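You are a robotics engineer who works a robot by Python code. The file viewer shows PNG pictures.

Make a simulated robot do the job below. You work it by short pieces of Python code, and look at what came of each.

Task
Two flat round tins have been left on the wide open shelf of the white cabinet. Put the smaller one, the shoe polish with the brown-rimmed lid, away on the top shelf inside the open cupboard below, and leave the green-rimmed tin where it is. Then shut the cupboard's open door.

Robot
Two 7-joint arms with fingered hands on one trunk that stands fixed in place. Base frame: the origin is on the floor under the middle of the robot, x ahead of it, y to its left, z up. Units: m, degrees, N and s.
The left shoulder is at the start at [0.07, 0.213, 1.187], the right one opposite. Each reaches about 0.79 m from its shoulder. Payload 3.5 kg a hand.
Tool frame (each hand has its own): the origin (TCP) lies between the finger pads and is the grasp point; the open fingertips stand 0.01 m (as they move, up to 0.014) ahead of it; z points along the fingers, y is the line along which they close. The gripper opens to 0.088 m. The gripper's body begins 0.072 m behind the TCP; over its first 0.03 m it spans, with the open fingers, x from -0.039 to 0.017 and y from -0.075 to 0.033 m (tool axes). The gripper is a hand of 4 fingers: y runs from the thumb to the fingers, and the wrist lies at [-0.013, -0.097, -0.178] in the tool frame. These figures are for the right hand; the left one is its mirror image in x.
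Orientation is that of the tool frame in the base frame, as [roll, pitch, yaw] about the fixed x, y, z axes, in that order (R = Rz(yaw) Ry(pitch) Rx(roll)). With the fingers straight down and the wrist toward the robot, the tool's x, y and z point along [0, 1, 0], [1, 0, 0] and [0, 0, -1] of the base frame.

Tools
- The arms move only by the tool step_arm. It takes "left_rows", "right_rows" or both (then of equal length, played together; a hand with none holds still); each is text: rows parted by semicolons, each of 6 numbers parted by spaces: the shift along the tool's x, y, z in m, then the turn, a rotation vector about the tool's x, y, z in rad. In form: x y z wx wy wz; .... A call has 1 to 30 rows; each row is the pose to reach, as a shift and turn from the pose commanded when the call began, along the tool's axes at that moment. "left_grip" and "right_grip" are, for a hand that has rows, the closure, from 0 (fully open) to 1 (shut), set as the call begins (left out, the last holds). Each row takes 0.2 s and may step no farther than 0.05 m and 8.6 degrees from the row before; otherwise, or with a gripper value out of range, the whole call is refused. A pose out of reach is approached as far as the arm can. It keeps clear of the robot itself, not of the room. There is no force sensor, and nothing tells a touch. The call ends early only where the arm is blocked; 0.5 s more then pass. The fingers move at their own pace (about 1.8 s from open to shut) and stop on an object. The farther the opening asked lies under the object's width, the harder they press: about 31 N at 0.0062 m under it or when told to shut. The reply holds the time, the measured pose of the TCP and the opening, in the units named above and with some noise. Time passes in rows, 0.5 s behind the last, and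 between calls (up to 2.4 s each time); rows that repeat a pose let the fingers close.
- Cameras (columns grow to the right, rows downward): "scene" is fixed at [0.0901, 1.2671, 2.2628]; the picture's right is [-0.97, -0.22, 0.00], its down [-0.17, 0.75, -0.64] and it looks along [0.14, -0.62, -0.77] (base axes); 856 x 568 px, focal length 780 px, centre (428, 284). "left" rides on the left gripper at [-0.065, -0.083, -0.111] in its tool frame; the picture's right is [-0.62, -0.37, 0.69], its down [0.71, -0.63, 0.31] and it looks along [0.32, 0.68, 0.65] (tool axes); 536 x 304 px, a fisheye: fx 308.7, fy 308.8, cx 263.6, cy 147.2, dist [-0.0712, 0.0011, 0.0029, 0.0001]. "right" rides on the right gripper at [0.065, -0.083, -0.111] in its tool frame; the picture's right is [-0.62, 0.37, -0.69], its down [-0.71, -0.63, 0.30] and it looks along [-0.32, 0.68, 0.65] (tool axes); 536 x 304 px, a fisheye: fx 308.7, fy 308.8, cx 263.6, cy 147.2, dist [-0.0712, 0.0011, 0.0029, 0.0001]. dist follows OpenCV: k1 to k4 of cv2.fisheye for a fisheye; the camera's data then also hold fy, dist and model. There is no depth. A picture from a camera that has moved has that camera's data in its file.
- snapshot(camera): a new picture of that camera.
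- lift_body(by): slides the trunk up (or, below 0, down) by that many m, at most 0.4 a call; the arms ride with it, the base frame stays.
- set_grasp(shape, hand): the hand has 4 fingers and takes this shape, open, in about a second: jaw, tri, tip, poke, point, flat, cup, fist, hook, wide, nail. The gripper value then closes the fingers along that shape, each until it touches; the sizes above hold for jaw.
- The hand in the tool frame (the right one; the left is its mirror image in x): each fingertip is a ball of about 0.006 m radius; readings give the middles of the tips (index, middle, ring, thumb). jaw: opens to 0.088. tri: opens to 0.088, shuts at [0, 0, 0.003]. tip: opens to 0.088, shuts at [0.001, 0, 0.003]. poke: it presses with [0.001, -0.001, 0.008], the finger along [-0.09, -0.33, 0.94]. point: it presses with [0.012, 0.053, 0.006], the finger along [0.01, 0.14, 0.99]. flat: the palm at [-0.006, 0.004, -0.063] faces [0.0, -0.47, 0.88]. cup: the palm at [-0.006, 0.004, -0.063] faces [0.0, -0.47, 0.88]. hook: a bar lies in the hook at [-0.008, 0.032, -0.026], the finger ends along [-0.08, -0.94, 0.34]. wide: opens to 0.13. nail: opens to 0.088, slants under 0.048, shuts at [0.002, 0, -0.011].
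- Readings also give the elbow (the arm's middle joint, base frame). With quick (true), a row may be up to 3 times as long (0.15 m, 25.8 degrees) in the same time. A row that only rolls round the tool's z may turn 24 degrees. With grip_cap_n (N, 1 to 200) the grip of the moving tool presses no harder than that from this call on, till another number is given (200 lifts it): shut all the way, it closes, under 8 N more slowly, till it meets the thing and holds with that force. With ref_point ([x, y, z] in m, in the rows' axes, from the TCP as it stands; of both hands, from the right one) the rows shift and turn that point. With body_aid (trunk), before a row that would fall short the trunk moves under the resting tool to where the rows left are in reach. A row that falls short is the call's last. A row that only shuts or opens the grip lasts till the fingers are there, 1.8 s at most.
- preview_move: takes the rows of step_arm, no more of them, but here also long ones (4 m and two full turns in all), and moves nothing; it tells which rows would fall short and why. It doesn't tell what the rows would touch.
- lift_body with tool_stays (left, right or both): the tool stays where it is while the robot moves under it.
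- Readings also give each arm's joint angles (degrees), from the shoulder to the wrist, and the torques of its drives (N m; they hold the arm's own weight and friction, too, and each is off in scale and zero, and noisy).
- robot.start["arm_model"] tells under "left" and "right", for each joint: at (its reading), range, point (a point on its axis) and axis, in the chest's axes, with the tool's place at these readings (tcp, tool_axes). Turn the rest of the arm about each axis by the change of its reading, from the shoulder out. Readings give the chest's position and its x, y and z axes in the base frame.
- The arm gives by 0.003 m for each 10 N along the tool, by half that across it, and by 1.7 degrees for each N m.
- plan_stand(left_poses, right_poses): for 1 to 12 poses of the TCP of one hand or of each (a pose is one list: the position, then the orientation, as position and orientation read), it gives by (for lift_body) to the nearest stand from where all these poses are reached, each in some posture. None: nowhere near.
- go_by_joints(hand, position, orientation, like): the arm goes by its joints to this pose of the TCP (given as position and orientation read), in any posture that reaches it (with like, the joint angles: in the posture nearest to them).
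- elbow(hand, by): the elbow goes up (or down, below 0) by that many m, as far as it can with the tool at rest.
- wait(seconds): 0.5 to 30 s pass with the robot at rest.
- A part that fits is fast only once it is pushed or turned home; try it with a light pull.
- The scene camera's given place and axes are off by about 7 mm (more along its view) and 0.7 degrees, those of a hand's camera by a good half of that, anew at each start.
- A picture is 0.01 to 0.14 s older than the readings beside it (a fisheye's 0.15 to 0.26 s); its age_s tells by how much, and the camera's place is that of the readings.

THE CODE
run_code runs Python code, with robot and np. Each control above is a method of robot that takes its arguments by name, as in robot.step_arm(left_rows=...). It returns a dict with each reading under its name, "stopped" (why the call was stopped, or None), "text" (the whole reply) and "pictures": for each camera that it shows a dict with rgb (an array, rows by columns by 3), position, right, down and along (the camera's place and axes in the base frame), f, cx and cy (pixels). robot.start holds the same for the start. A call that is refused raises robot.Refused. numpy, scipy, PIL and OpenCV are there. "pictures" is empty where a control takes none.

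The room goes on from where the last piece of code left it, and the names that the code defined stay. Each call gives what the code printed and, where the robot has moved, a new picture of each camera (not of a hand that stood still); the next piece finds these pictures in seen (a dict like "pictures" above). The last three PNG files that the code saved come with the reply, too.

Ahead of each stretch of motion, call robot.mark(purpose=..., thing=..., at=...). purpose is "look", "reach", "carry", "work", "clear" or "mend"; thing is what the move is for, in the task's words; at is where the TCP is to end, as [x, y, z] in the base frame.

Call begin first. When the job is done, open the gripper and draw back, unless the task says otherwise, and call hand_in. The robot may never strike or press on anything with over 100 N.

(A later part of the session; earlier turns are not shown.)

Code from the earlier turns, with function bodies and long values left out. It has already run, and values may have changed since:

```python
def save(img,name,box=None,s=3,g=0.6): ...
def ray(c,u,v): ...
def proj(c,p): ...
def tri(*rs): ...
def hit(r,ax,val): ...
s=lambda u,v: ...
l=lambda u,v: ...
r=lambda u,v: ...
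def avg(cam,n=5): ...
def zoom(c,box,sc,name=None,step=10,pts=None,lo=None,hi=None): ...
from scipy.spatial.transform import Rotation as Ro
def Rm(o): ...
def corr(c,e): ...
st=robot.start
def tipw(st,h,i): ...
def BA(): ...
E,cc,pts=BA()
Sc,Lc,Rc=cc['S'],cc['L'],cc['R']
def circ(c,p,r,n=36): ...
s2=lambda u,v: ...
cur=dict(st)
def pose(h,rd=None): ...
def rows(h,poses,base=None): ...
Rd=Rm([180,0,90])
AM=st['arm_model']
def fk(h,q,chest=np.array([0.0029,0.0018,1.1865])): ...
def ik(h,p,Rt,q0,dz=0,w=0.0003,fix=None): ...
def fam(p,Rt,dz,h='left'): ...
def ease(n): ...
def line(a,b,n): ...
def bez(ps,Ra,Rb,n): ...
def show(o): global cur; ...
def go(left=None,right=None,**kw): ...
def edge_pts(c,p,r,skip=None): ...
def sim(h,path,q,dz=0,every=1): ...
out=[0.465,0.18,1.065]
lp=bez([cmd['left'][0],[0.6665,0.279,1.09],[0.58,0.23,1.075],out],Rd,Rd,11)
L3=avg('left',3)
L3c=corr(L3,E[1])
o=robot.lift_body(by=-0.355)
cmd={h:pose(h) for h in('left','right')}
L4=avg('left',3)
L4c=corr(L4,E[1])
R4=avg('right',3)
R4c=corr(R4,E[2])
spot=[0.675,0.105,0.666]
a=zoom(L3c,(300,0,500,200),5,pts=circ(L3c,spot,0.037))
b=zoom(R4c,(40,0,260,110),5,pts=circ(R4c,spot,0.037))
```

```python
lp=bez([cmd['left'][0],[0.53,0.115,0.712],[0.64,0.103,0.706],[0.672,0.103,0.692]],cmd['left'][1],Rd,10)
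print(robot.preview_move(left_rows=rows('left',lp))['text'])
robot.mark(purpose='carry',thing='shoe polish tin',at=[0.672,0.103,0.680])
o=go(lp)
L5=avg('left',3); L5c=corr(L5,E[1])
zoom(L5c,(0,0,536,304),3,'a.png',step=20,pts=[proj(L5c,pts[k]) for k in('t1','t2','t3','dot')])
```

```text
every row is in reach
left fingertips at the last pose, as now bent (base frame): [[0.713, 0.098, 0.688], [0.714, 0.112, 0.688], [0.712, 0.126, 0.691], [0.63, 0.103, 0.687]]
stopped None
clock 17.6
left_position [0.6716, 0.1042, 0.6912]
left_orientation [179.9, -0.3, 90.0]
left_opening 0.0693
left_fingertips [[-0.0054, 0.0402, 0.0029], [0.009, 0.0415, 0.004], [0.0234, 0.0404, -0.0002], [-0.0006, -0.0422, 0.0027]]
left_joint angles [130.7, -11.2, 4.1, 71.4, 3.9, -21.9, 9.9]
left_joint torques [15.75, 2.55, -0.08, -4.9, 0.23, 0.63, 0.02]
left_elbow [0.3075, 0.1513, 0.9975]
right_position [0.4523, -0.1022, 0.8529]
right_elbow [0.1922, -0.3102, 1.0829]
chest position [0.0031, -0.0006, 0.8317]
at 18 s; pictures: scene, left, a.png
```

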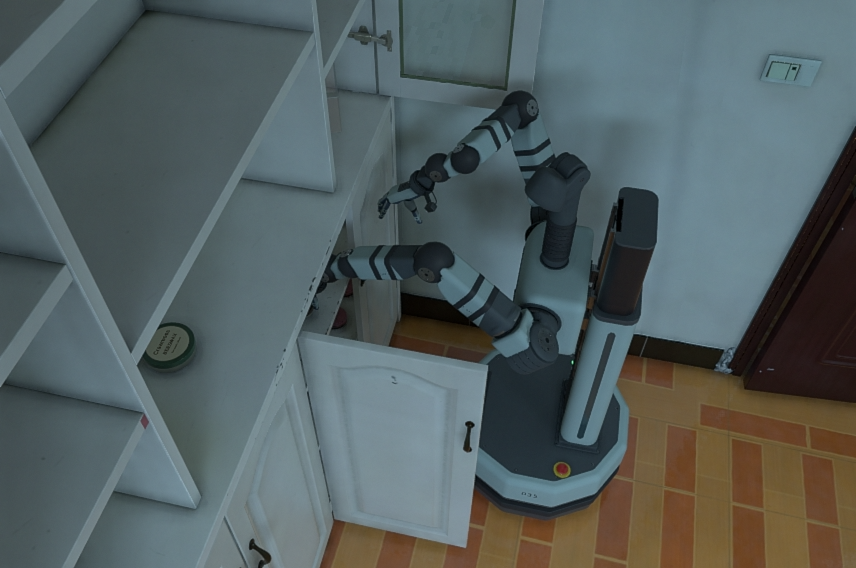

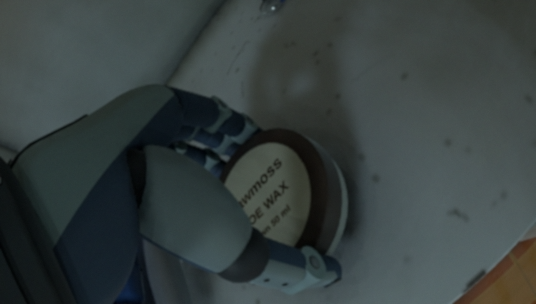

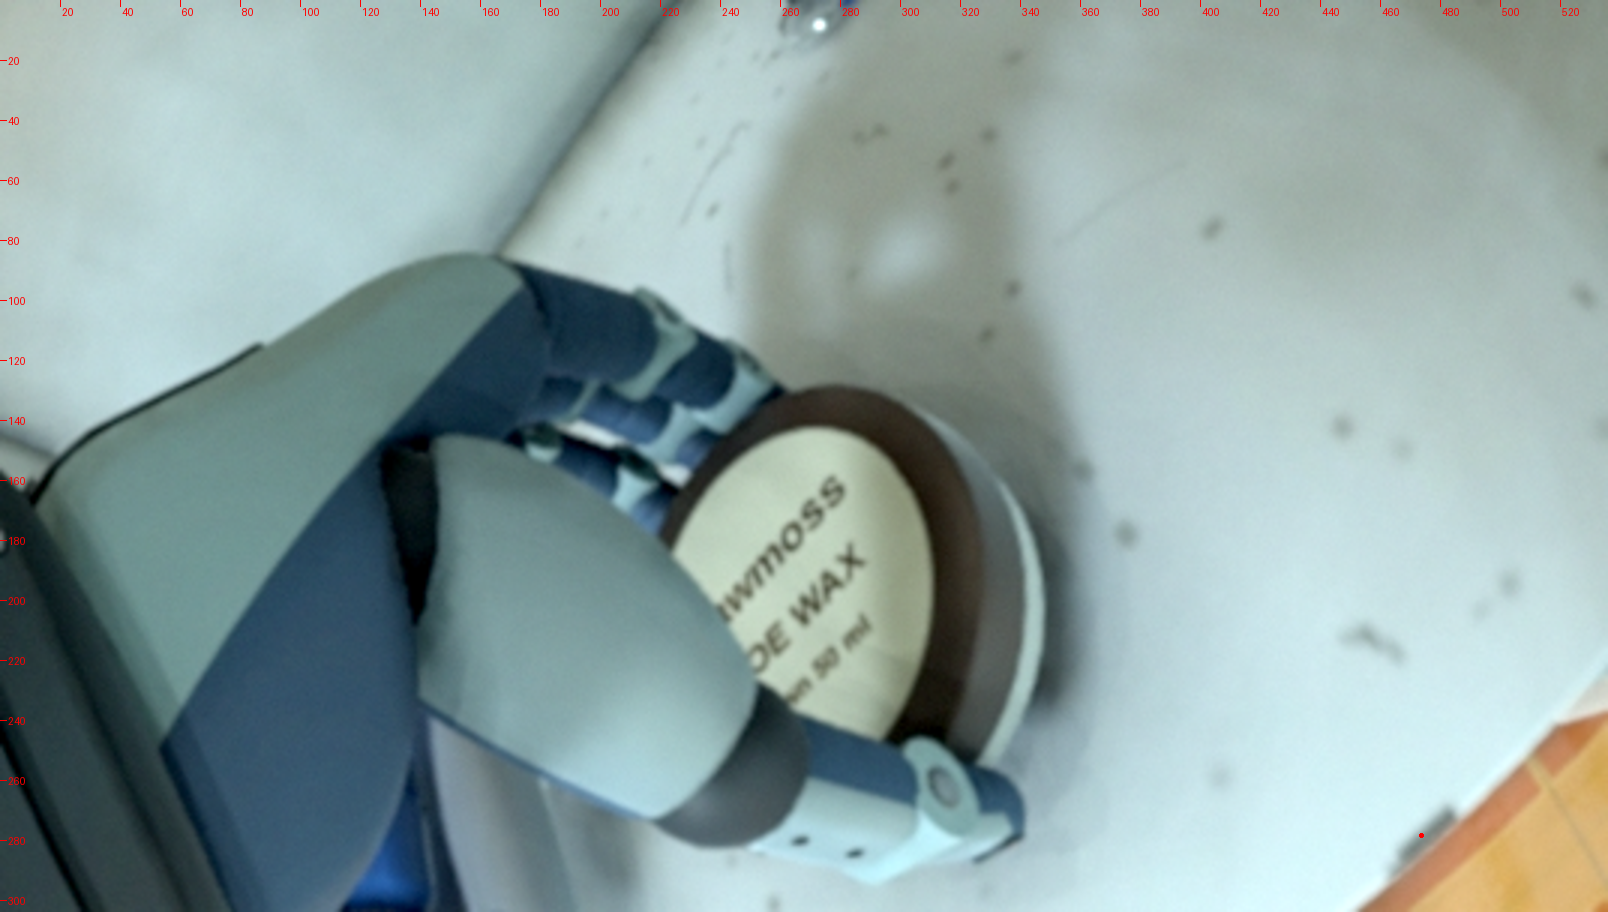

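```python
pl=cmd['left'][0]+np.array([0,0,0.6790-cur['left_position'][2]])
robot.mark(purpose='carry',thing='shoe polish tin',at=pl.tolist())
o=go(line(cmd['left'],(pl,Rd),3))
if o['stopped'] is None:
    robot.mark(purpose='clear',thing='shoe polish tin',at=pl.tolist())
    o=go([cmd['left']],left_grip=0)
L6=avg('left',3); L6c=corr(L6,E[1])
zoom(L6c,(150,60,536,304),4,'a.png',step=20,pts=circ(L6c,[0.672,0.107,0.6885],0.0305))
```

```text
stopped None
clock 18.5
left_position [0.6703, 0.1037, 0.6789]
left_orientation [179.8, -0.3, 90.0]
left_opening 0.0697
left_fingertips [[-0.0054, 0.0402, 0.0029], [0.009, 0.0415, 0.004], [0.0229, 0.0396, 0.0004], [-0.0006, -0.0422, 0.0027]]
left_joint angles [129.5, -11.4, 4.0, 71.8, 4.0, -20.3, 10.0]
left_joint torques [15.33, 2.49, -0.13, -5.0, 0.25, 0.63, 0.05]
left_elbow [0.3121, 0.1522, 0.9931]
right_position [0.4524, -0.1022, 0.8529]
right_elbow [0.1922, -0.3102, 1.0829]
chest position [0.0031, -0.0006, 0.8317]
stopped None
clock 20.3
left_position [0.6726, 0.103, 0.6786]
left_orientation [179.8, -0.3, 90.0]
left_opening 0.0854
left_fingertips [[-0.0054, 0.0504, 0.0015], [0.0089, 0.0497, 0.0029], [0.0239, 0.0497, 0.0002], [-0.0005, -0.0496, 0.0018]]
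left_joint angles [129.5, -11.4, 4.0, 71.7, 4.0, -20.3, 10.0]
left_joint torques [14.94, 2.69, -0.23, -4.85, 0.18, 0.47, 0.03]
left_elbow [0.3107, 0.1517, 0.9954]
right_position [0.4523, -0.1023, 0.8529]
right_elbow [0.1922, -0.3102, 1.0829]
chest position [0.0029, -0.0006, 0.8317]
at 20 s; pictures: scene, left, a.png
```

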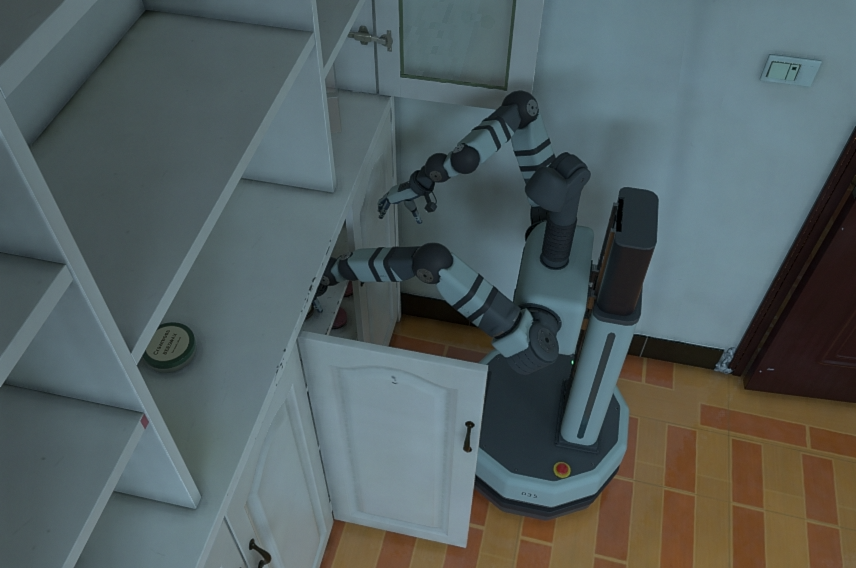

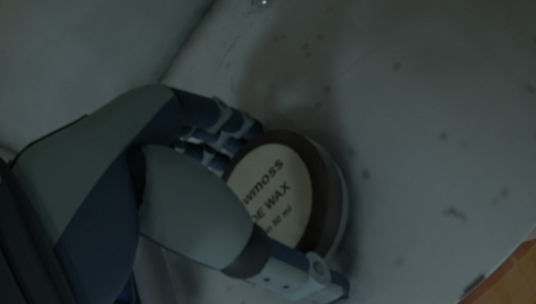

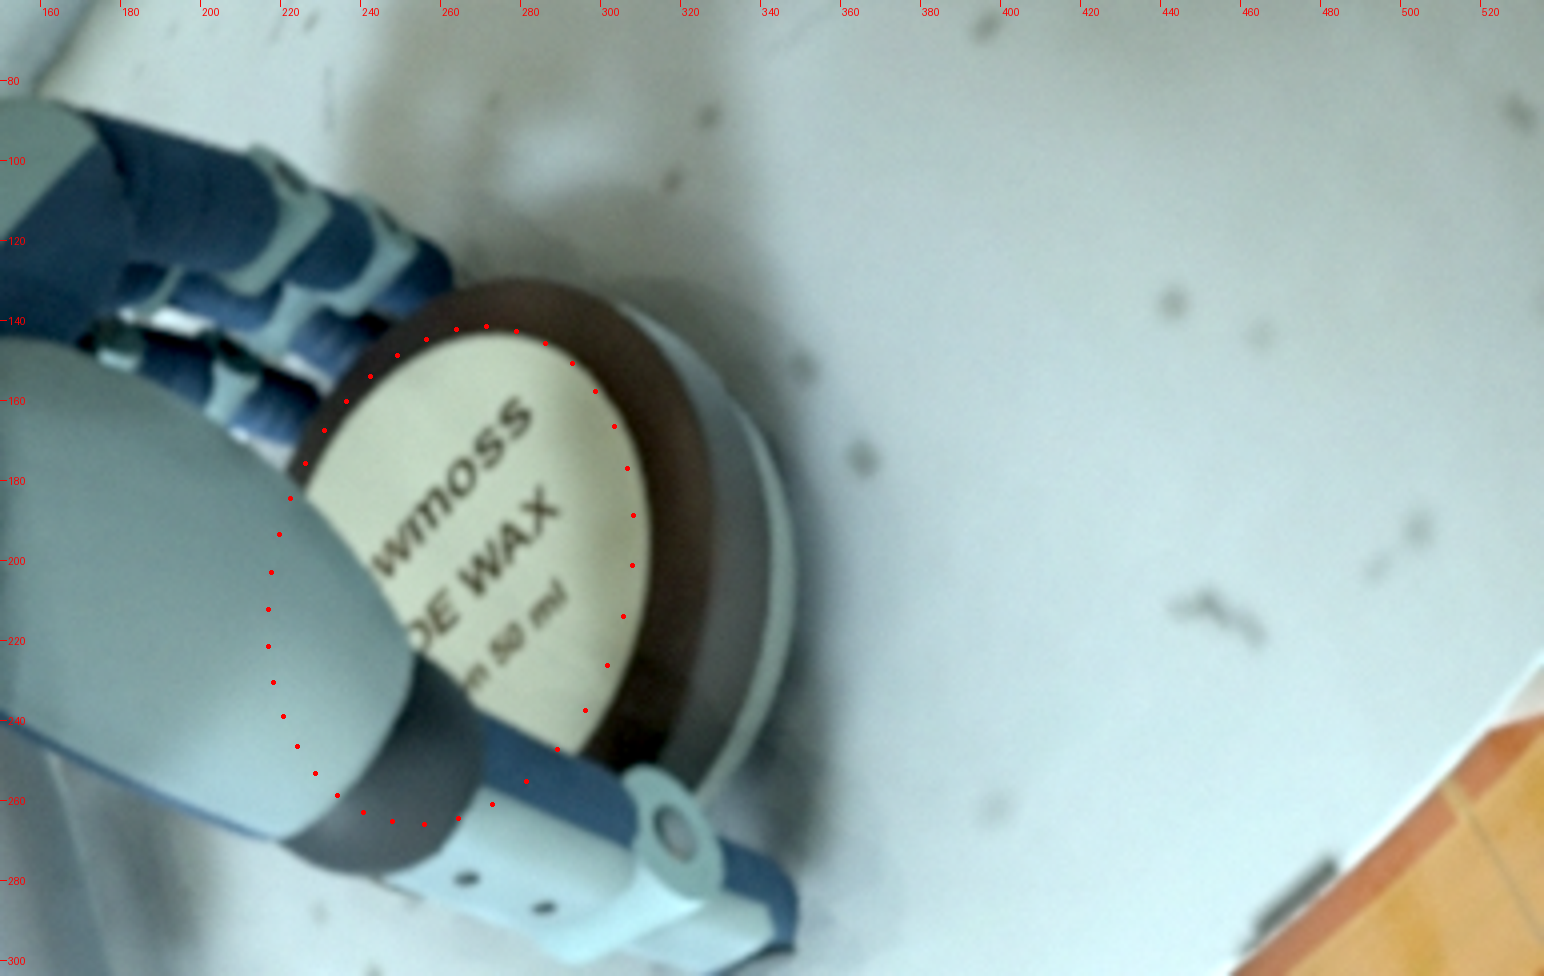

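```python
def RR(yaw,pitch): return Ro.from_euler('z',yaw,degrees=True).as_matrix()@Ro.from_euler('y',-pitch,degrees=True).as_matrix()@Rd
tipI=np.array([-0.0052,0.0498,0.002]); tips=np.array(st['left_fingertips']); th=tips[3]
p0=cmd['left'][0]; th0=p0+Rd@th
wd=[]
for dx,dz_,pt in [(0,0.005,3),(0,0.011,8),(-0.004,0.015,13),(-0.02,0.018,16),(-0.05,0.02,18),(-0.085,0.022,19),(-0.125,0.024,20),(-0.16,0.026,20),(-0.19,0.028,20),(-0.205,0.03,20)]:
    Rr=RR(0,pt); dy=max(0,-dx-0.06)*0.6
    wd.append((th0+[dx,dy,dz_]-Rr@th,Rr))
for p,Rr in wd: print(p, 'tips',p+Rr@tips[1])
q=sim('left',wd,cur['left_joint angles'],-0.355,1)
H=np.array([0.550,0.385,0])
def doorpose(a,r,z,yaw,pitch,gap=0):
    a=np.radians(a); u=np.array([-np.cos(a),-np.sin(a),0]); n=np.array([-np.sin(a),np.cos(a),0]); Rr=RR(yaw,pitch)
    T=tips@Rr.T; p=H+r*u+[0,0,z]-T[0]
    d=((p+T-H)@n).min()-0.006
    return p+n*(gap-d),Rr
for dzb in (0,-0.08):
    print('trunk',dzb)
    a0=(wd[-1][0]+[0,0,0.355+dzb],wd[-1][1])
    s0=doorpose(0,0.24,0.92,-25,15,0.025)
    over=bez([a0[0],[0.36,0.42,1.08],s0[0]+[0,0.02,0.15],s0[0]],a0[1],s0[1],12)
    q1=sim('left',over,q,dzb,3)
    arc=[doorpose(a,0.24+0.04*a/90,0.92,-25+25*a/90,15+15*a/90) for a in np.linspace(0,90,13)]
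    q2=sim('left',arc,q1,dzb,2)
```

```text
[0.672 0.103 0.687] tips [0.723 0.112 0.687]
[0.671 0.103 0.698] tips [0.722 0.112 0.702]
[0.666 0.103 0.706] tips [0.716 0.112 0.714]
[0.65  0.103 0.712] tips [0.699 0.112 0.722]
[0.619 0.103 0.715] tips [0.668 0.112 0.728]
[0.584 0.118 0.718] tips [0.633 0.127 0.732]
[0.544 0.142 0.721] tips [0.592 0.151 0.735]
[0.509 0.163 0.723] tips [0.557 0.172 0.737]
[0.479 0.181 0.725] tips [0.527 0.19  0.739]
[0.464 0.19  0.727] tips [0.512 0.199 0.741]
[0.672 0.103 0.687] [131. -12.   4.  74.   4. -17.  10.] 0.0 el [0.308 0.152 0.998] w5 [0.505 0.119 0.899]
[0.671 0.103 0.698] [134. -12.   5.  79.   5. -10.  11.] 0.0 el [0.298 0.149 1.01 ] w5 [0.492 0.118 0.902]
[0.666 0.103 0.706] [137. -13.   5.  85.   6.  -2.  12.] 0.0 el [0.288 0.145 1.021] w5 [0.475 0.116 0.902]
[0.65  0.103 0.712] [140. -14.   6.  92.   7.   5.  14.] 0.0 el [0.274 0.141 1.034] w5 [0.454 0.114 0.904]
[0.619 0.103 0.715] [146. -14.   8. 102.   8.  11.  16.] 0.0 el [0.254 0.136 1.051] w5 [0.422 0.112 0.906]
[0.584 0.118 0.718] [151. -14.   8. 113.   7.  17.  16.] 0.0 el [0.232 0.14  1.069] w5 [0.389 0.124 0.91 ]
[0.544 0.142 0.721] [157. -11.   7. 124.   6.  24.  15.] 0.0 el [0.209 0.152 1.087] w5 [0.352 0.147 0.914]
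[0.509 0.163 0.723] [162.  -8.   6. 133.   4.  28.  11.] 0.0 el [0.189 0.168 1.1  ] w5 [0.321 0.169 0.919]
[0.479 0.181 0.725] [166.  -5.   3. 139.   2.  31.   7.] 0.0 el [0.171 0.186 1.109] w5 [0.295 0.189 0.923]
[0.464 0.19  0.727] [168.  -3.   2. 143.   1.  32.   4.] 0.0 el [0.16  0.197 1.114] w5 [0.281 0.2   0.926]
trunk 0
[0.454 0.21  1.082] [169.   4.  -2. 144.  -2.  32.  -6.] 0.0012 el [0.154 0.237 1.47 ] w5 [0.274 0.23  1.282]
[0.406 0.302 1.078] [170.  11. -42. 144. -40.  15. -49.] 0.0079 el [0.14  0.291 1.465] w5 [0.221 0.36  1.268]
[0.328 0.409 1.051] [170.  26. -75. 135. -59. -11. -77.] 0.0 el [0.121 0.368 1.435] w5 [0.13  0.461 1.232]
[0.272 0.446 0.959] [167.  47. -83. 124. -61. -18. -94.] 0.0 el [0.112 0.45  1.361] w5 [0.088 0.51  1.147]
[0.268 0.441 0.909] [ 165.   57.  -80.  120.  -57.  -16. -100.] 0.0 el [0.112 0.475 1.32 ] w5 [0.091 0.516 1.101]
[0.268 0.416 0.909] [ 164.   56.  -79.  126.  -56.  -13. -104.] 0.0 el [0.115 0.473 1.323] w5 [0.092 0.495 1.102]
[0.267 0.349 0.907] [ 164.   60.  -79.  141.  -58.   -1. -117.] 0.0 el [0.109 0.483 1.306] w5 [0.08  0.432 1.09 ]
[0.284 0.282 0.905] [ 170.   74.  -76.  144.  -53.   10. -127.] 0.0231 el [0.087 0.505 1.241] w5 [0.091 0.391 1.049]
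[0.317 0.221 0.903] [ 170.   97.  -63.  144.  -49.   28. -140.] 0.0384 el [0.073 0.504 1.126] w5 [0.122 0.327 0.999]
[0.367 0.169 0.901] [ 170.  131.  -50.  144.  -50.   48. -171.] 0.0207 el [0.053 0.423 0.978] w5 [0.154 0.224 0.978]
[0.429 0.131 0.899] [ 170.  147.  -36.  138.  -36.   51. -172.] 0.0165 el [0.049 0.36  0.93 ] w5 [0.196 0.197 0.972]
[0.499 0.11  0.897] [ 170.  147.  -31.  131.  -26.   43. -162.] 0.0635 el [0.051 0.362 0.931] w5 [0.218 0.215 0.955]
trunk -0.08
[0.455 0.209 1.008] [170.  -2.  -6. 144.  -8.  30.  -6.] 0.0002 el [0.149 0.208 1.393] w5 [0.272 0.229 1.207]
[0.409 0.297 1.034] [170.  -2. -48. 144. -50.  10. -42.] 0.0025 el [0.14  0.225 1.395] w5 [0.214 0.345 1.221]
[0.331 0.406 1.042] [170.  12. -79. 133. -67. -18. -62.] 0.0 el [0.124 0.304 1.384] w5 [0.129 0.451 1.216]
[0.272 0.446 0.959] [168.  33. -88. 127. -69. -25. -83.] 0.0 el [0.12  0.397 1.335] w5 [0.084 0.503 1.141]
[0.268 0.441 0.909] [164.  41. -85. 125. -67. -22. -91.] 0.0 el [0.128 0.429 1.302] w5 [0.088 0.509 1.097]
[0.268 0.416 0.909] [163.  39. -85. 131. -66. -20. -95.] 0.0 el [0.134 0.422 1.308] w5 [0.089 0.487 1.099]
[0.267 0.349 0.907] [ 170.   41.  -85.  144.  -59.  -13. -104.] 0.0134 el [0.108 0.428 1.308] w5 [0.084 0.438 1.086]
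[0.284 0.282 0.905] [ 170.   50.  -73.  144.  -53.   -3. -104.] 0.0551 el [0.107 0.458 1.271] w5 [0.114 0.427 1.049]
[0.317 0.221 0.903] [ 170.   70.  -47.  144.  -33.   21. -103.] 0.0816 el [0.104 0.498 1.185] w5 [0.179 0.385 1.008]
[0.367 0.169 0.901] [ 170.  147.   -7.  144.   23.   62. -129.] 0.074 el [0.056 0.372 0.856] w5 [0.227 0.267 0.954]
[0.429 0.131 0.899] [ 170.  147.  -20.  144.  -11.   60. -155.] 0.0407 el [0.053 0.366 0.853] w5 [0.214 0.233 0.934]
[0.499 0.11  0.897] [ 170.  147.  -21.  141.  -16.   53. -157.] 0.0764 el [0.053 0.366 0.853] w5 [0.219 0.234 0.925]
at 20 s; pictures: none, as the robot has not moved
```

```python
rg=np.array(AM['left']['range'])
def jac(q,dz):
    ch=np.array([0.0029,0.0018,1.1865+dz]); m=AM['left']; Rr=np.eye(3); A=[]
    for i in range(7):
        a=np.array(m['axis'][i]); a=a/np.linalg.norm(a); A.append(Rr@a); Rr=Rr@Ro.from_rotvec(a*np.radians(q[i]-m['at'][i])).as_matrix()
    p,Rt,P_=fk('left',q,ch)
    return p,Rt,P_,np.array([np.r_[np.cross(A[i],p-P_[i]),A[i]] for i in range(7)]).T
def track(path,q,dz):
    q=np.array(q,float); Q=[];PP=[]
    for p,Rr in path:
        for _ in range(4):
            a,b,P_,J=jac(q,dz); e=np.r_[p-a,Ro.from_matrix(Rr@b.T).as_rotvec()]
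            q=q+np.degrees(J.T@np.linalg.solve(J@J.T+1e-5*np.eye(6),e))
        Q.append(q.copy()); PP.append(P_)
    return np.array(Q),np.array(PP)
qw,_,_=ik('left',np.array([0.46,0.19,0.72]),RR(0,5),q,-0.355,w=0.0002); print(qw)
res=[]
for dzb in (0,0.07):
  for r0 in (0.18,0.24):
    for y0,y1,y2 in ((-45,-45,-20),(-70,-50,-20),(-90,-60,-30),(-30,-25,0)):
      for p0_,p1_,p2_ in ((-10,0,25),(0,10,30),(-20,-10,25)):
        a0=(np.array([0.46,0.19,0.72+0.355+dzb]),RR(0,5))
        s0=doorpose(0,r0,0.925,y0,p0_,0.025)
        over=bez([a0[0],[0.42,0.42,1.08],s0[0]+[0,0.02,0.12],s0[0]],a0[1],s0[1],10)
        cy=np.polyfit([0,45,90],[y0,y1,y2],2); cp=np.polyfit([0,45,90],[p0_,p1_,p2_],2)
        arc=[doorpose(a,r0,0.925,np.polyval(cy,a),np.polyval(cp,a)) for a in np.linspace(0,90,10)]
        Q,PP=track(over+arc,qw,dzb)
        mg=np.minimum(Q-rg[:,0],rg[:,1]-Q)
        res.append((mg[3:].min(),dzb,r0,(y0,y1,y2),(p0_,p1_,p2_),mg[3:].min(0).round(0)))
for x in sorted(res,key=lambda x:-x[0])[:20]: print(x)
```

```text
[168.173  -1.89    1.691 133.909   0.201   7.619   2.579]
(np.float64(5.3075840857558205), 0.07, 0.18, (-90, -60, -30), (-20, -10, 25), array([  5.,  46., 110.,  21.,  39.,  75.,  51.]))
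(np.float64(4.630368239858342), 0.07, 0.18, (-70, -50, -20), (-20, -10, 25), array([  5.,  45., 109.,  19.,  38.,  81.,  64.]))
(np.float64(4.466076300476885), 0.07, 0.18, (-90, -60, -30), (-10, 0, 25), array([  4.,  50., 110.,  21.,  41.,  67.,  52.]))
(np.float64(4.029957786794768), 0.07, 0.18, (-45, -45, -20), (-20, -10, 25), array([  4.,  43., 107.,  17.,  38.,  81.,  82.]))
(np.float64(3.8495734793105783), 0.07, 0.18, (-30, -25, 0), (-20, -10, 25), array([  4.,  42., 106.,  15.,  40.,  49.,  94.]))
(np.float64(3.7264513358902605), 0.07, 0.24, (-90, -60, -30), (-20, -10, 25), array([  4.,  47., 103.,  17.,  39.,  78.,  41.]))
(np.float64(3.6444811208222916), 0.07, 0.18, (-90, -60, -30), (0, 10, 30), array([  4.,  54., 111.,  22.,  37.,  55.,  55.]))
(np.float64(3.4406329642494313), 0.07, 0.18, (-70, -50, -20), (-10, 0, 25), array([  3.,  49., 106.,  18.,  40.,  77.,  62.]))
(np.float64(2.9771407920012223), 0.07, 0.24, (-70, -50, -20), (-20, -10, 25), array([  3.,  46., 100.,  13.,  38.,  71.,  55.]))
(np.float64(2.7637262700594363), 0.07, 0.24, (-90, -60, -30), (-10, 0, 25), array([  3.,  51., 102.,  19.,  42.,  70.,  42.]))
(np.float64(2.641430420697361), 0.07, 0.18, (-45, -45, -20), (-10, 0, 25), array([  3.,  47., 102.,  15.,  42.,  83.,  75.]))
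(np.float64(2.2630023491543056), 0.07, 0.18, (-70, -50, -20), (0, 10, 30), array([  2.,  52., 105.,  18.,  34.,  69.,  61.]))
(np.float64(2.1226936194044015), 0.07, 0.18, (-30, -25, 0), (-10, 0, 25), array([  2.,  45., 100.,  13.,  39.,  52.,  85.]))
(np.float64(1.9684911958364921), 0.07, 0.24, (-45, -45, -20), (-20, -10, 25), array([ 2., 44., 97., 10., 40., 71., 72.]))
(np.float64(1.813031068977125), 0.07, 0.24, (-90, -60, -30), (0, 10, 30), array([  2.,  55., 102.,  20.,  37.,  61.,  44.]))
(np.float64(1.646383479291842), 0.07, 0.24, (-70, -50, -20), (-10, 0, 25), array([ 2., 50., 97., 14., 42., 72., 52.]))
(np.float64(1.1172496576033097), 0.07, 0.24, (-30, -25, 0), (-20, -10, 25), array([ 1., 43., 96.,  4., 71., 40., 84.]))
(np.float64(0.5772612944392392), 0.07, 0.18, (-45, -45, -20), (0, 10, 30), array([ 1., 50., 98., 14., 36., 86., 67.]))
(np.float64(-0.0905554078058799), 0.07, 0.24, (-70, -50, -20), (0, 10, 30), array([-0., 53., 95., 17., 35., 71., 51.]))
(np.float64(-0.45892061762762637), 0, 0.18, (-90, -60, -30), (-20, -10, 25), array([ -0.,  44., 108.,  22.,  45.,  67.,  52.]))
at 20 s; pictures: none, as the robot has not moved
```

```python
p0=cmd['left'][0]
wd=[]
for d,pt,yw in [((0,0,0.007),1,0),((0,0,0.019),3,0),((-0.003,0,0.029),5,0),((-0.018,0,0.033),6,0),((-0.048,0.003,0.034),6,0),((-0.085,0.015,0.034),6,0),((-0.123,0.034,0.033),5,-3),((-0.158,0.056,0.032),4,-7),((-0.188,0.076,0.031),3,-11),((-0.205,0.088,0.030),2,-14),((-0.211,0.092,0.030),2,-15)]:
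    wd.append((p0+d,RR(yw,pt)))
Q,PP=track(wd,cur['left_joint angles'],-0.355)
for (p,Rr),q,P_ in zip(wd,Q,PP): print(p,'tip',p+Rr@tips[1],q.round(0),'el',P_[3],'w5',P_[4],'edge dist',round(np.hypot(P_[4][0]-0.549,P_[4][2]-0.965),3))
pv=robot.preview_move(left_rows=rows('left',wd)); print(pv['text'])
if 'every row is in reach' in pv['text']:
    robot.mark(purpose='clear',thing='shoe polish tin',at=wd[-1][0].tolist())
    o=go(wd)
    L7=avg('left',3); L7c=corr(L7,E[1])
    zoom(L7c,(0,0,536,304),3,'a.png',step=20,pts=circ(L7c,[0.671,0.107,0.6885],0.037))
```

```text
[0.672 0.103 0.687] tip [0.723 0.112 0.685] [130. -11.   4.  71.   4. -20.  10.] el [0.311 0.153 0.995] w5 [0.511 0.12  0.901] edge dist 0.075
[0.672 0.103 0.699] tip [0.723 0.112 0.698] [132. -11.   4.  73.   4. -18.  10.] el [0.304 0.153 1.003] w5 [0.505 0.12  0.909] edge dist 0.071
[0.669 0.103 0.709] tip [0.72  0.112 0.71 ] [134. -12.   5.  76.   4. -16.  11.] el [0.297 0.152 1.013] w5 [0.496 0.119 0.916] edge dist 0.072
[0.654 0.103 0.713] tip [0.705 0.112 0.715] [138. -12.   5.  82.   4. -12.  11.] el [0.285 0.15  1.026] w5 [0.48  0.119 0.921] edge dist 0.082
[0.624 0.106 0.714] tip [0.675 0.115 0.716] [143. -12.   6.  92.   4.  -8.  12.] el [0.266 0.15  1.045] w5 [0.453 0.121 0.926] edge dist 0.104
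[0.587 0.118 0.714] tip [0.638 0.127 0.716] [149. -11.   7. 103.   4.  -3.  12.] el [0.243 0.154 1.065] w5 [0.42  0.131 0.931] edge dist 0.134
[0.549 0.137 0.713] tip [0.6   0.144 0.714] [154.  -8.   6. 112.   0.   1.   7.] el [0.222 0.171 1.083] w5 [0.39  0.158 0.936] edge dist 0.162
[0.514 0.159 0.712] tip [0.565 0.162 0.712] [159.  -4.   3. 121.  -4.   3.  -1.] el [0.204 0.194 1.096] w5 [0.363 0.19  0.939] edge dist 0.188
[0.484 0.179 0.711] tip [0.536 0.178 0.71 ] [162.   1.  -1. 127.  -8.   4. -10.] el [0.187 0.218 1.104] w5 [0.34  0.221 0.941] edge dist 0.21
[0.467 0.191 0.71 ] tip [0.518 0.188 0.708] [164.   4.  -4. 129. -10.   2. -17.] el [0.178 0.234 1.107] w5 [0.328 0.239 0.942] edge dist 0.222
[0.461 0.195 0.71 ] tip [0.512 0.191 0.708] [165.   5.  -5. 130. -11.   2. -19.] el [0.174 0.239 1.108] w5 [0.323 0.246 0.942] edge dist 0.227
every row is in reach
left fingertips at the last pose, as now bent (base frame): [[0.508, 0.178, 0.708], [0.511, 0.191, 0.707], [0.515, 0.206, 0.71], [0.412, 0.208, 0.705]]
stopped None
clock 23.0
left_position [0.4585, 0.1976, 0.7081]
left_orientation [177.8, 0.0, 75.1]
left_opening 0.0854
left_fingertips [[-0.0054, 0.0504, 0.0015], [0.0089, 0.0497, 0.0029], [0.0239, 0.0497, 0.0002], [-0.0005, -0.0496, 0.0018]]
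left_joint angles [165.7, 5.3, -5.0, 131.3, -10.0, 2.9, -19.6]
left_joint torques [7.42, -1.15, 0.92, -3.7, -0.22, 0.35, 0.05]
left_elbow [0.1709, 0.245, 1.1052]
right_position [0.4524, -0.1018, 0.8529]
right_elbow [0.1922, -0.3102, 1.0829]
chest position [0.0025, 0.0001, 0.8312]
at 23 s; pictures: scene, left, a.png
```

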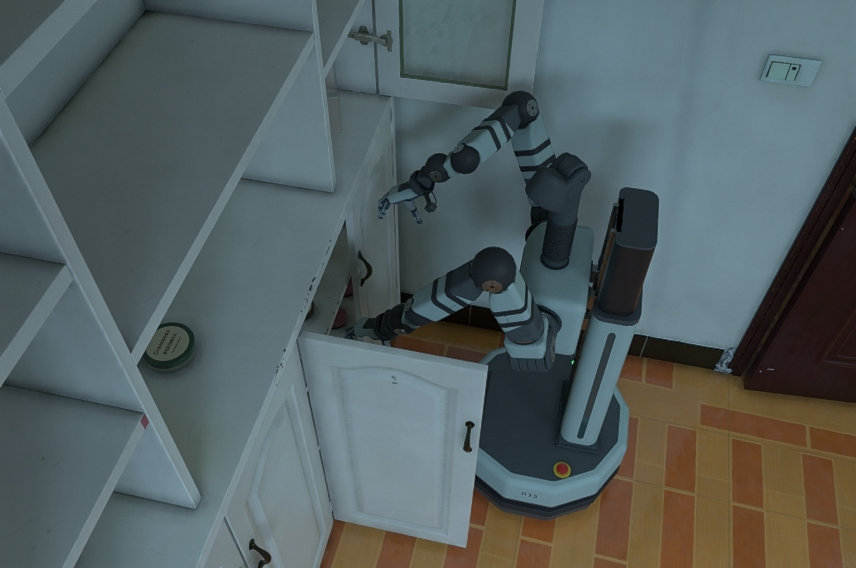

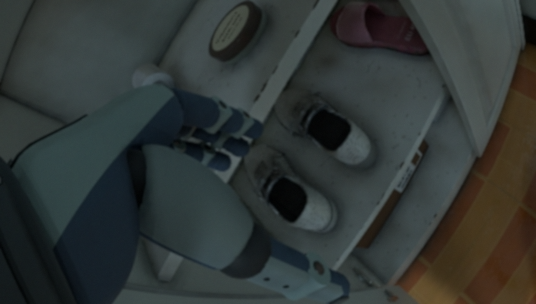

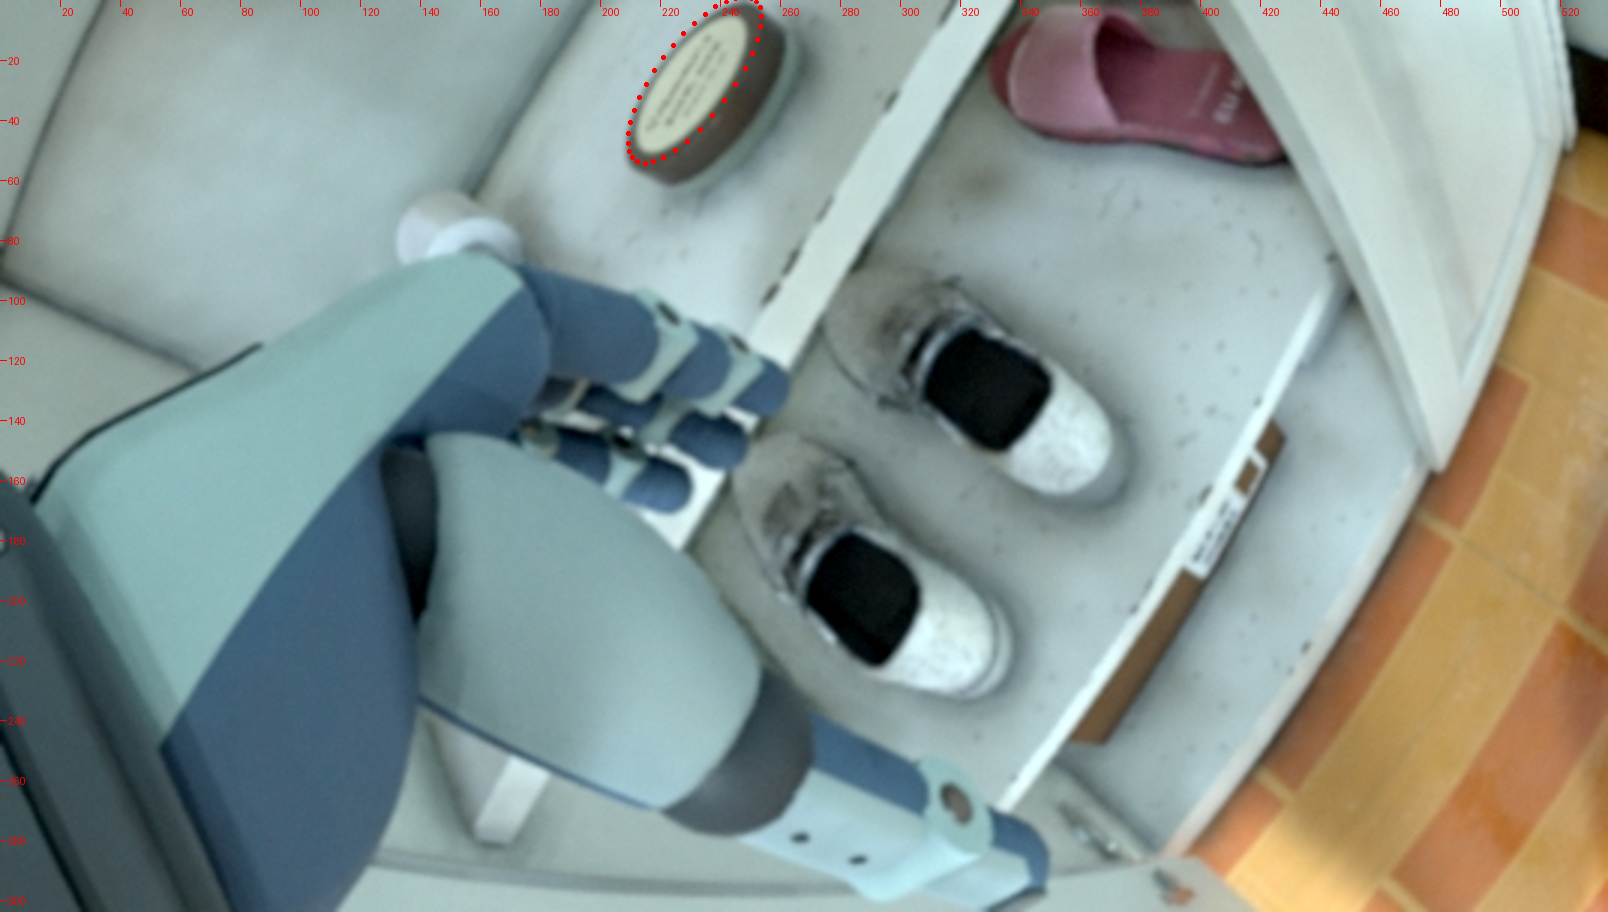

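```python
robot.mark(purpose='reach',thing='open cupboard door',at=[0.4585,0.1976,1.108])
o=robot.lift_body(by=0.4); show(o)
cmd={h:pose(h) for h in('left','right')}
dzb=cur['chest position'][2]-1.1865
S2=avg('scene',3); S2c=corr(S2,E[0])
r0=0.20
cy=np.polyfit([0,45,90],[-70,-52,-15],2); cp=np.polyfit([0,45,90],[-5,0,28],2)
dp=lambda a,gap=0,z=0.925: doorpose(a,r0+0.04*a/90,z,np.polyval(cy,a),np.polyval(cp,a),gap)
s0=dp(0,0.02)
over=bez([cmd['left'][0],[0.42,0.42,1.10],s0[0]+[0,0.025,0.13],s0[0]],cmd['left'][1],s0[1],12)
arc=[dp(a) for a in 90*ease(18)]
Q,PP=track(over+arc,cur['left_joint angles'],dzb)
for (p,Rr),q,P_ in zip(over+arc,Q,PP): print(p,'idx',p+Rr@tips[0],'ring',p+Rr@tips[2],'th',p+Rr@th,'cam',p+Rr@[-.065,-.083,-.111],q.round(0),'el',P_[3])
print(robot.preview_move(left_rows=rows('left',over+arc))['text'])
zoom(S2c,(280,320,520,568),4,'a.png',pts=[proj(S2c,[x,0.385,0.96]) for x in np.arange(0.15,0.56,0.02)])
```

```text
stopped None
clock 28.4
left_position [0.4598, 0.1965, 1.109]
left_orientation [177.8, 0.0, 75.2]
left_opening 0.0854
left_fingertips [[-0.0054, 0.0504, 0.0015], [0.0089, 0.0497, 0.0029], [0.0239, 0.0497, 0.0002], [-0.0005, -0.0496, 0.0018]]
left_joint angles [166.1, 5.2, -4.9, 131.2, -9.9, 2.5, -19.4]
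left_joint torques [8.14, -1.15, 0.97, -3.65, -0.3, 0.37, 0.02]
left_elbow [0.1684, 0.2419, 1.5081]
right_position [0.4517, -0.1015, 1.2528]
right_elbow [0.1952, -0.314, 1.4795]
chest position [0.0025, -0.001, 1.2295]
[0.456 0.216 1.108] idx [0.502 0.196 1.108] ring [0.511 0.224 1.109] th [0.408 0.231 1.105] cam [0.354 0.18  1.216] [166.   9.  -9. 130. -12.   0. -26.] el [0.169 0.263 1.505]
[0.451 0.243 1.107] idx [0.495 0.22  1.106] ring [0.506 0.246 1.107] th [0.404 0.26  1.104] cam [0.347 0.212 1.215] [166.  13. -14. 129. -14.  -4. -36.] el [0.165 0.288 1.501]
[0.443 0.274 1.104] idx [0.485 0.248 1.103] ring [0.498 0.274 1.104] th [0.398 0.296 1.102] cam [0.338 0.251 1.213] [167.  18. -19. 127. -17.  -9. -46.] el [0.158 0.314 1.495]
[0.432 0.31  1.1  ] idx [0.473 0.28  1.098] ring [0.488 0.305 1.1  ] th [0.389 0.336 1.098] cam [0.327 0.296 1.21 ] [168.  23. -26. 124. -19. -16. -56.] el [0.152 0.338 1.486]
[0.419 0.348 1.093] idx [0.456 0.315 1.09 ] ring [0.474 0.338 1.092] th [0.379 0.378 1.092] cam [0.314 0.344 1.204] [168.  27. -32. 120. -22. -24. -66.] el [0.147 0.36  1.476]
[0.403 0.386 1.082] idx [0.436 0.349 1.079] ring [0.456 0.37  1.081] th [0.366 0.42  1.082] cam [0.299 0.391 1.194] [167.  31. -38. 115. -24. -31. -75.] el [0.145 0.38  1.464]
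[0.384 0.421 1.066] idx [0.413 0.38  1.062] ring [0.435 0.399 1.064] th [0.351 0.458 1.066] cam [0.282 0.435 1.179] [166.  35. -43. 110. -26. -38. -83.] el [0.148 0.398 1.449]
[0.365 0.447 1.041] idx [0.39  0.404 1.036] ring [0.414 0.421 1.038] th [0.335 0.487 1.042] cam [0.266 0.47  1.155] [162.  39. -46. 105. -28. -42. -91.] el [0.155 0.414 1.432]
[0.35  0.461 1.009] idx [0.371 0.416 1.004] ring [0.396 0.43  1.006] th [0.324 0.504 1.011] cam [0.254 0.492 1.125] [157.  42. -47. 102. -30. -43. -99.] el [0.167 0.427 1.412]
[0.342 0.464 0.978] idx [0.359 0.418 0.972] ring [0.386 0.43  0.974] th [0.319 0.509 0.98 ] cam [0.25  0.502 1.094] [ 152.   45.  -45.  100.  -30.  -43. -104.] el [0.181 0.435 1.393]
[0.339 0.462 0.951] idx [0.353 0.415 0.945] ring [0.38  0.425 0.947] th [0.319 0.508 0.954] cam [0.25  0.505 1.068] [ 146.   46.  -42.   99.  -30.  -42. -108.] el [0.194 0.44  1.375]
[0.338 0.459 0.931] idx [0.35  0.411 0.925] ring [0.377 0.42  0.926] th [0.321 0.506 0.934] cam [0.252 0.506 1.049] [ 141.   47.  -39.   97.  -30.  -41. -111.] el [0.205 0.443 1.362]
[0.336 0.429 0.932] idx [0.349 0.381 0.925] ring [0.376 0.391 0.926] th [0.318 0.476 0.935] cam [0.25  0.474 1.05 ] [ 142.   44.  -38.  105.  -29.  -36. -111.] el [0.211 0.431 1.374]
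[0.335 0.416 0.932] idx [0.348 0.369 0.925] ring [0.375 0.378 0.926] th [0.316 0.463 0.935] cam [0.248 0.459 1.051] [ 142.   43.  -38.  108.  -28.  -33. -110.] el [0.213 0.426 1.379]
[0.334 0.401 0.932] idx [0.348 0.354 0.925] ring [0.375 0.364 0.926] th [0.314 0.447 0.936] cam [0.246 0.442 1.051] [ 143.   41.  -38.  111.  -28.  -30. -110.] el [0.215 0.421 1.384]
[0.334 0.384 0.932] idx [0.349 0.336 0.925] ring [0.376 0.348 0.926] th [0.313 0.429 0.936] cam [0.245 0.422 1.051] [ 143.   40.  -36.  115.  -27.  -26. -108.] el [0.217 0.416 1.388]
[0.335 0.364 0.932] idx [0.352 0.317 0.925] ring [0.378 0.329 0.926] th [0.313 0.409 0.935] cam [0.245 0.4   1.05 ] [ 143.   39.  -35.  118.  -26.  -22. -106.] el [0.22  0.413 1.391]
[0.339 0.343 0.931] idx [0.357 0.297 0.925] ring [0.383 0.31  0.926] th [0.315 0.387 0.934] cam [0.247 0.377 1.049] [ 143.   39.  -32.  121.  -25.  -18. -104.] el [0.222 0.41  1.392]
[0.344 0.322 0.93 ] idx [0.365 0.277 0.925] ring [0.39  0.291 0.926] th [0.318 0.364 0.932] cam [0.249 0.353 1.046] [ 142.   39.  -29.  124.  -25.  -13. -101.] el [0.225 0.409 1.391]
[0.351 0.3   0.929] idx [0.375 0.256 0.925] ring [0.399 0.272 0.926] th [0.323 0.341 0.929] cam [0.253 0.329 1.043] [141.  39. -26. 126. -25.  -8. -98.] el [0.228 0.41  1.387]
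[0.361 0.279 0.927] idx [0.387 0.237 0.925] ring [0.411 0.254 0.926] th [0.33  0.318 0.926] cam [0.258 0.304 1.038] [140.  40. -22. 128. -25.  -2. -95.] el [0.232 0.411 1.38 ]
[0.373 0.258 0.925] idx [0.402 0.218 0.925] ring [0.424 0.237 0.927] th [0.339 0.295 0.921] cam [0.266 0.28  1.032] [137.  41. -18. 129. -25.   4. -92.] el [0.238 0.414 1.37 ]
[0.387 0.239 0.922] idx [0.419 0.201 0.925] ring [0.44  0.221 0.927] th [0.351 0.273 0.916] cam [0.274 0.256 1.025] [133.  42. -13. 130. -26.  10. -89.] el [0.245 0.417 1.356]
[0.402 0.221 0.919] idx [0.438 0.186 0.925] ring [0.456 0.208 0.927] th [0.364 0.252 0.91 ] cam [0.284 0.233 1.016] [128.  43.  -8. 130. -28.  17. -88.] el [0.254 0.419 1.34 ]
[0.419 0.205 0.916] idx [0.457 0.173 0.925] ring [0.473 0.197 0.927] th [0.379 0.232 0.904] cam [0.296 0.211 1.007] [123.  44.  -2. 129. -30.  24. -87.] el [0.264 0.419 1.321]
[0.436 0.192 0.913] idx [0.476 0.164 0.925] ring [0.49  0.189 0.927] th [0.395 0.215 0.898] cam [0.308 0.19  0.997] [117.  44.   4. 128. -33.  31. -87.] el [0.274 0.417 1.301]
[0.453 0.181 0.91 ] idx [0.494 0.156 0.925] ring [0.506 0.182 0.927] th [0.411 0.201 0.892] cam [0.321 0.172 0.987] [110.  43.   9. 126. -37.  38. -88.] el [0.284 0.413 1.28 ]
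[0.469 0.173 0.908] idx [0.51  0.151 0.925] ring [0.521 0.178 0.927] th [0.426 0.189 0.887] cam [0.334 0.156 0.978] [105.  42.  14. 124. -42.  43. -90.] el [0.294 0.406 1.26 ]
[0.483 0.166 0.905] idx [0.525 0.147 0.925] ring [0.534 0.175 0.927] th [0.44  0.18  0.883] cam [0.346 0.142 0.97 ] [100.  40.  17. 121. -47.  48. -92.] el [0.302 0.398 1.242]
[0.495 0.162 0.903] idx [0.537 0.145 0.925] ring [0.544 0.173 0.927] th [0.453 0.173 0.879] cam [0.357 0.131 0.962] [ 96.  38.  20. 119. -52.  52. -94.] el [0.309 0.389 1.227]
every row is in reach
left fingertips at the last pose, as now bent (base frame): [[0.537, 0.145, 0.925], [0.541, 0.159, 0.924], [0.543, 0.174, 0.927], [0.452, 0.173, 0.879]]
at 28 s; pictures: scene, right, left, a.png
```

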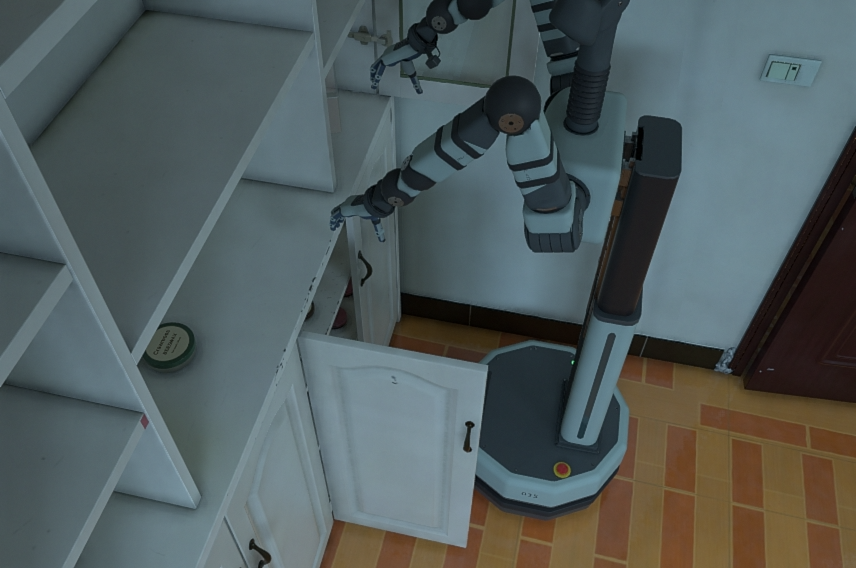

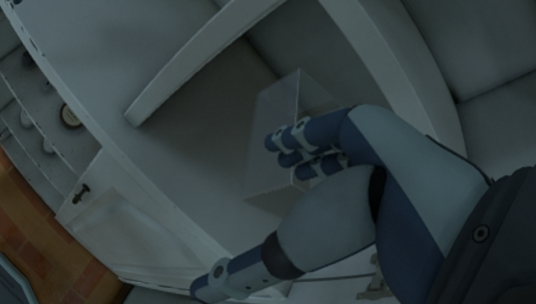

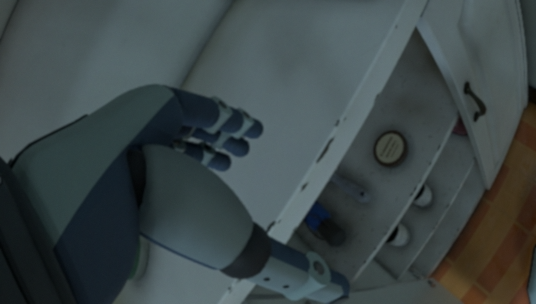

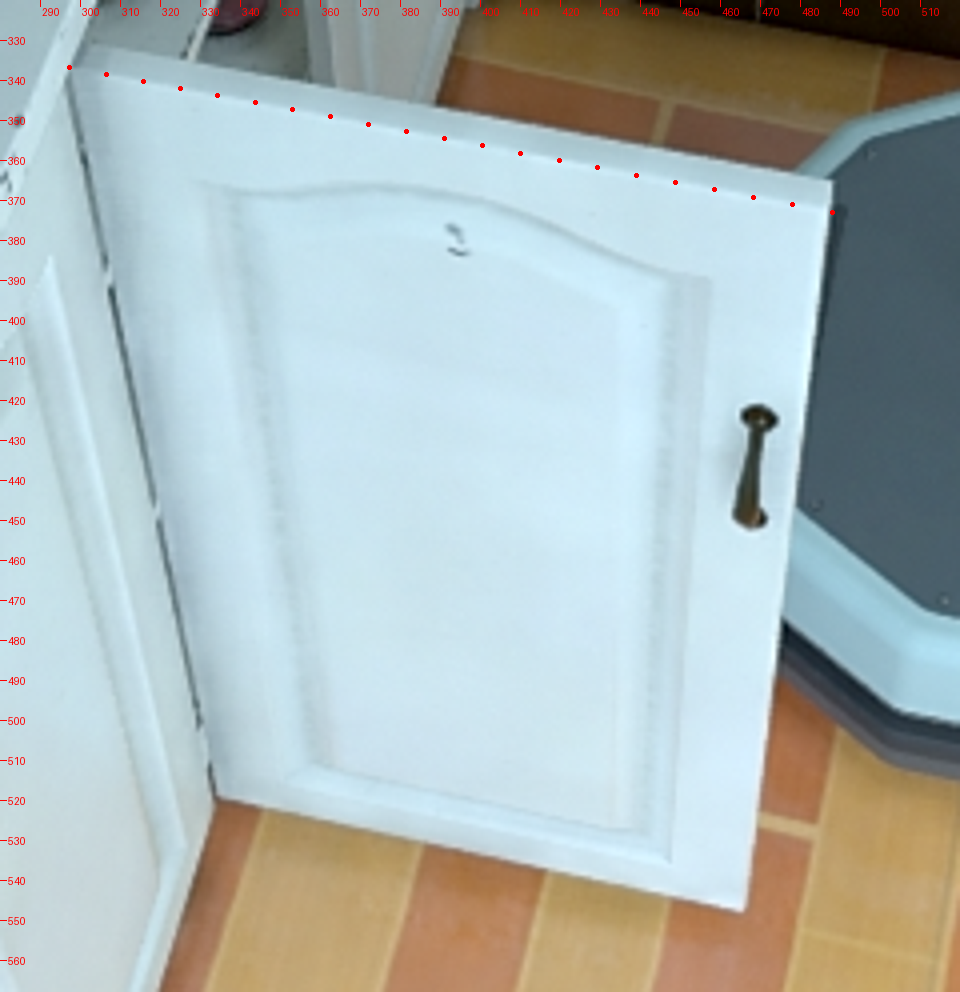

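```python
over=bez([cmd['left'][0],[0.42,0.42,1.10],s0[0]+[0,0.025,0.13],s0[0]],cmd['left'][1],s0[1],12)
robot.mark(purpose='reach',thing='open cupboard door',at=s0[0].tolist())
o=go(over)
err=np.linalg.norm(np.array(o['left_position'])-s0[0]); print('err',err)
if o['stopped'] is None and err<0.008:
    arc=[dp(0,0.011),dp(0,0.002)]+[dp(a) for a in 1+85*ease(22)]
    robot.mark(purpose='work',thing='open cupboard door',at=arc[-1][0].tolist())
    o=go(arc)
    S3=avg('scene',3); S3c=corr(S3,E[0]); L8=avg('left',3); L8c=corr(L8,E[1]); R8=avg('right',3); R8c=corr(R8,E[2])
    zoom(S3c,(260,140,440,400),5,'a.png'); zoom(L8c,(0,0,536,304),3,'b.png',step=20); zoom(R8c,(0,0,260,304),4,'c.png')
```

```text
stopped None
clock 31.7
left_position [0.3372, 0.4595, 0.9304]
left_orientation [-174.8, -0.2, 20.0]
left_opening 0.0855
left_fingertips [[-0.0054, 0.0504, 0.0015], [0.0089, 0.0497, 0.0029], [0.0239, 0.0497, 0.0002], [-0.0005, -0.0496, 0.0018]]
left_joint angles [133.0, 41.8, -44.2, 96.2, -45.9, -37.2, -104.2]
left_joint torques [7.71, -7.14, -0.14, -1.92, -0.56, -0.13, 0.03]
left_elbow [0.2346, 0.4268, 1.3554]
right_position [0.4529, -0.0995, 1.2524]
right_elbow [0.1941, -0.3132, 1.4811]
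chest position [0.0027, 0.0012, 1.2318]
err 0.0012436936545574026
stopped None
clock 37.5
left_position [0.4772, 0.1684, 0.9037]
left_orientation [155.6, -0.4, 70.7]
left_opening 0.0854
left_fingertips [[-0.0054, 0.0504, 0.0015], [0.0089, 0.0497, 0.0029], [0.0229, 0.0496, -0.0004], [-0.001, -0.0507, 0.0013]]
left_joint angles [104.0, 32.4, 6.9, 121.9, -53.2, 48.7, -87.5]
left_joint torques [10.37, -0.15, 2.69, 1.27, -1.16, 0.0, -0.03]
left_elbow [0.3218, 0.3681, 1.2648]
right_position [0.4535, -0.1002, 1.2528]
right_elbow [0.1912, -0.3112, 1.4842]
chest position [0.0042, 0.0013, 1.2332]
at 38 s; pictures: scene, left, a.png, b.png, c.png
```

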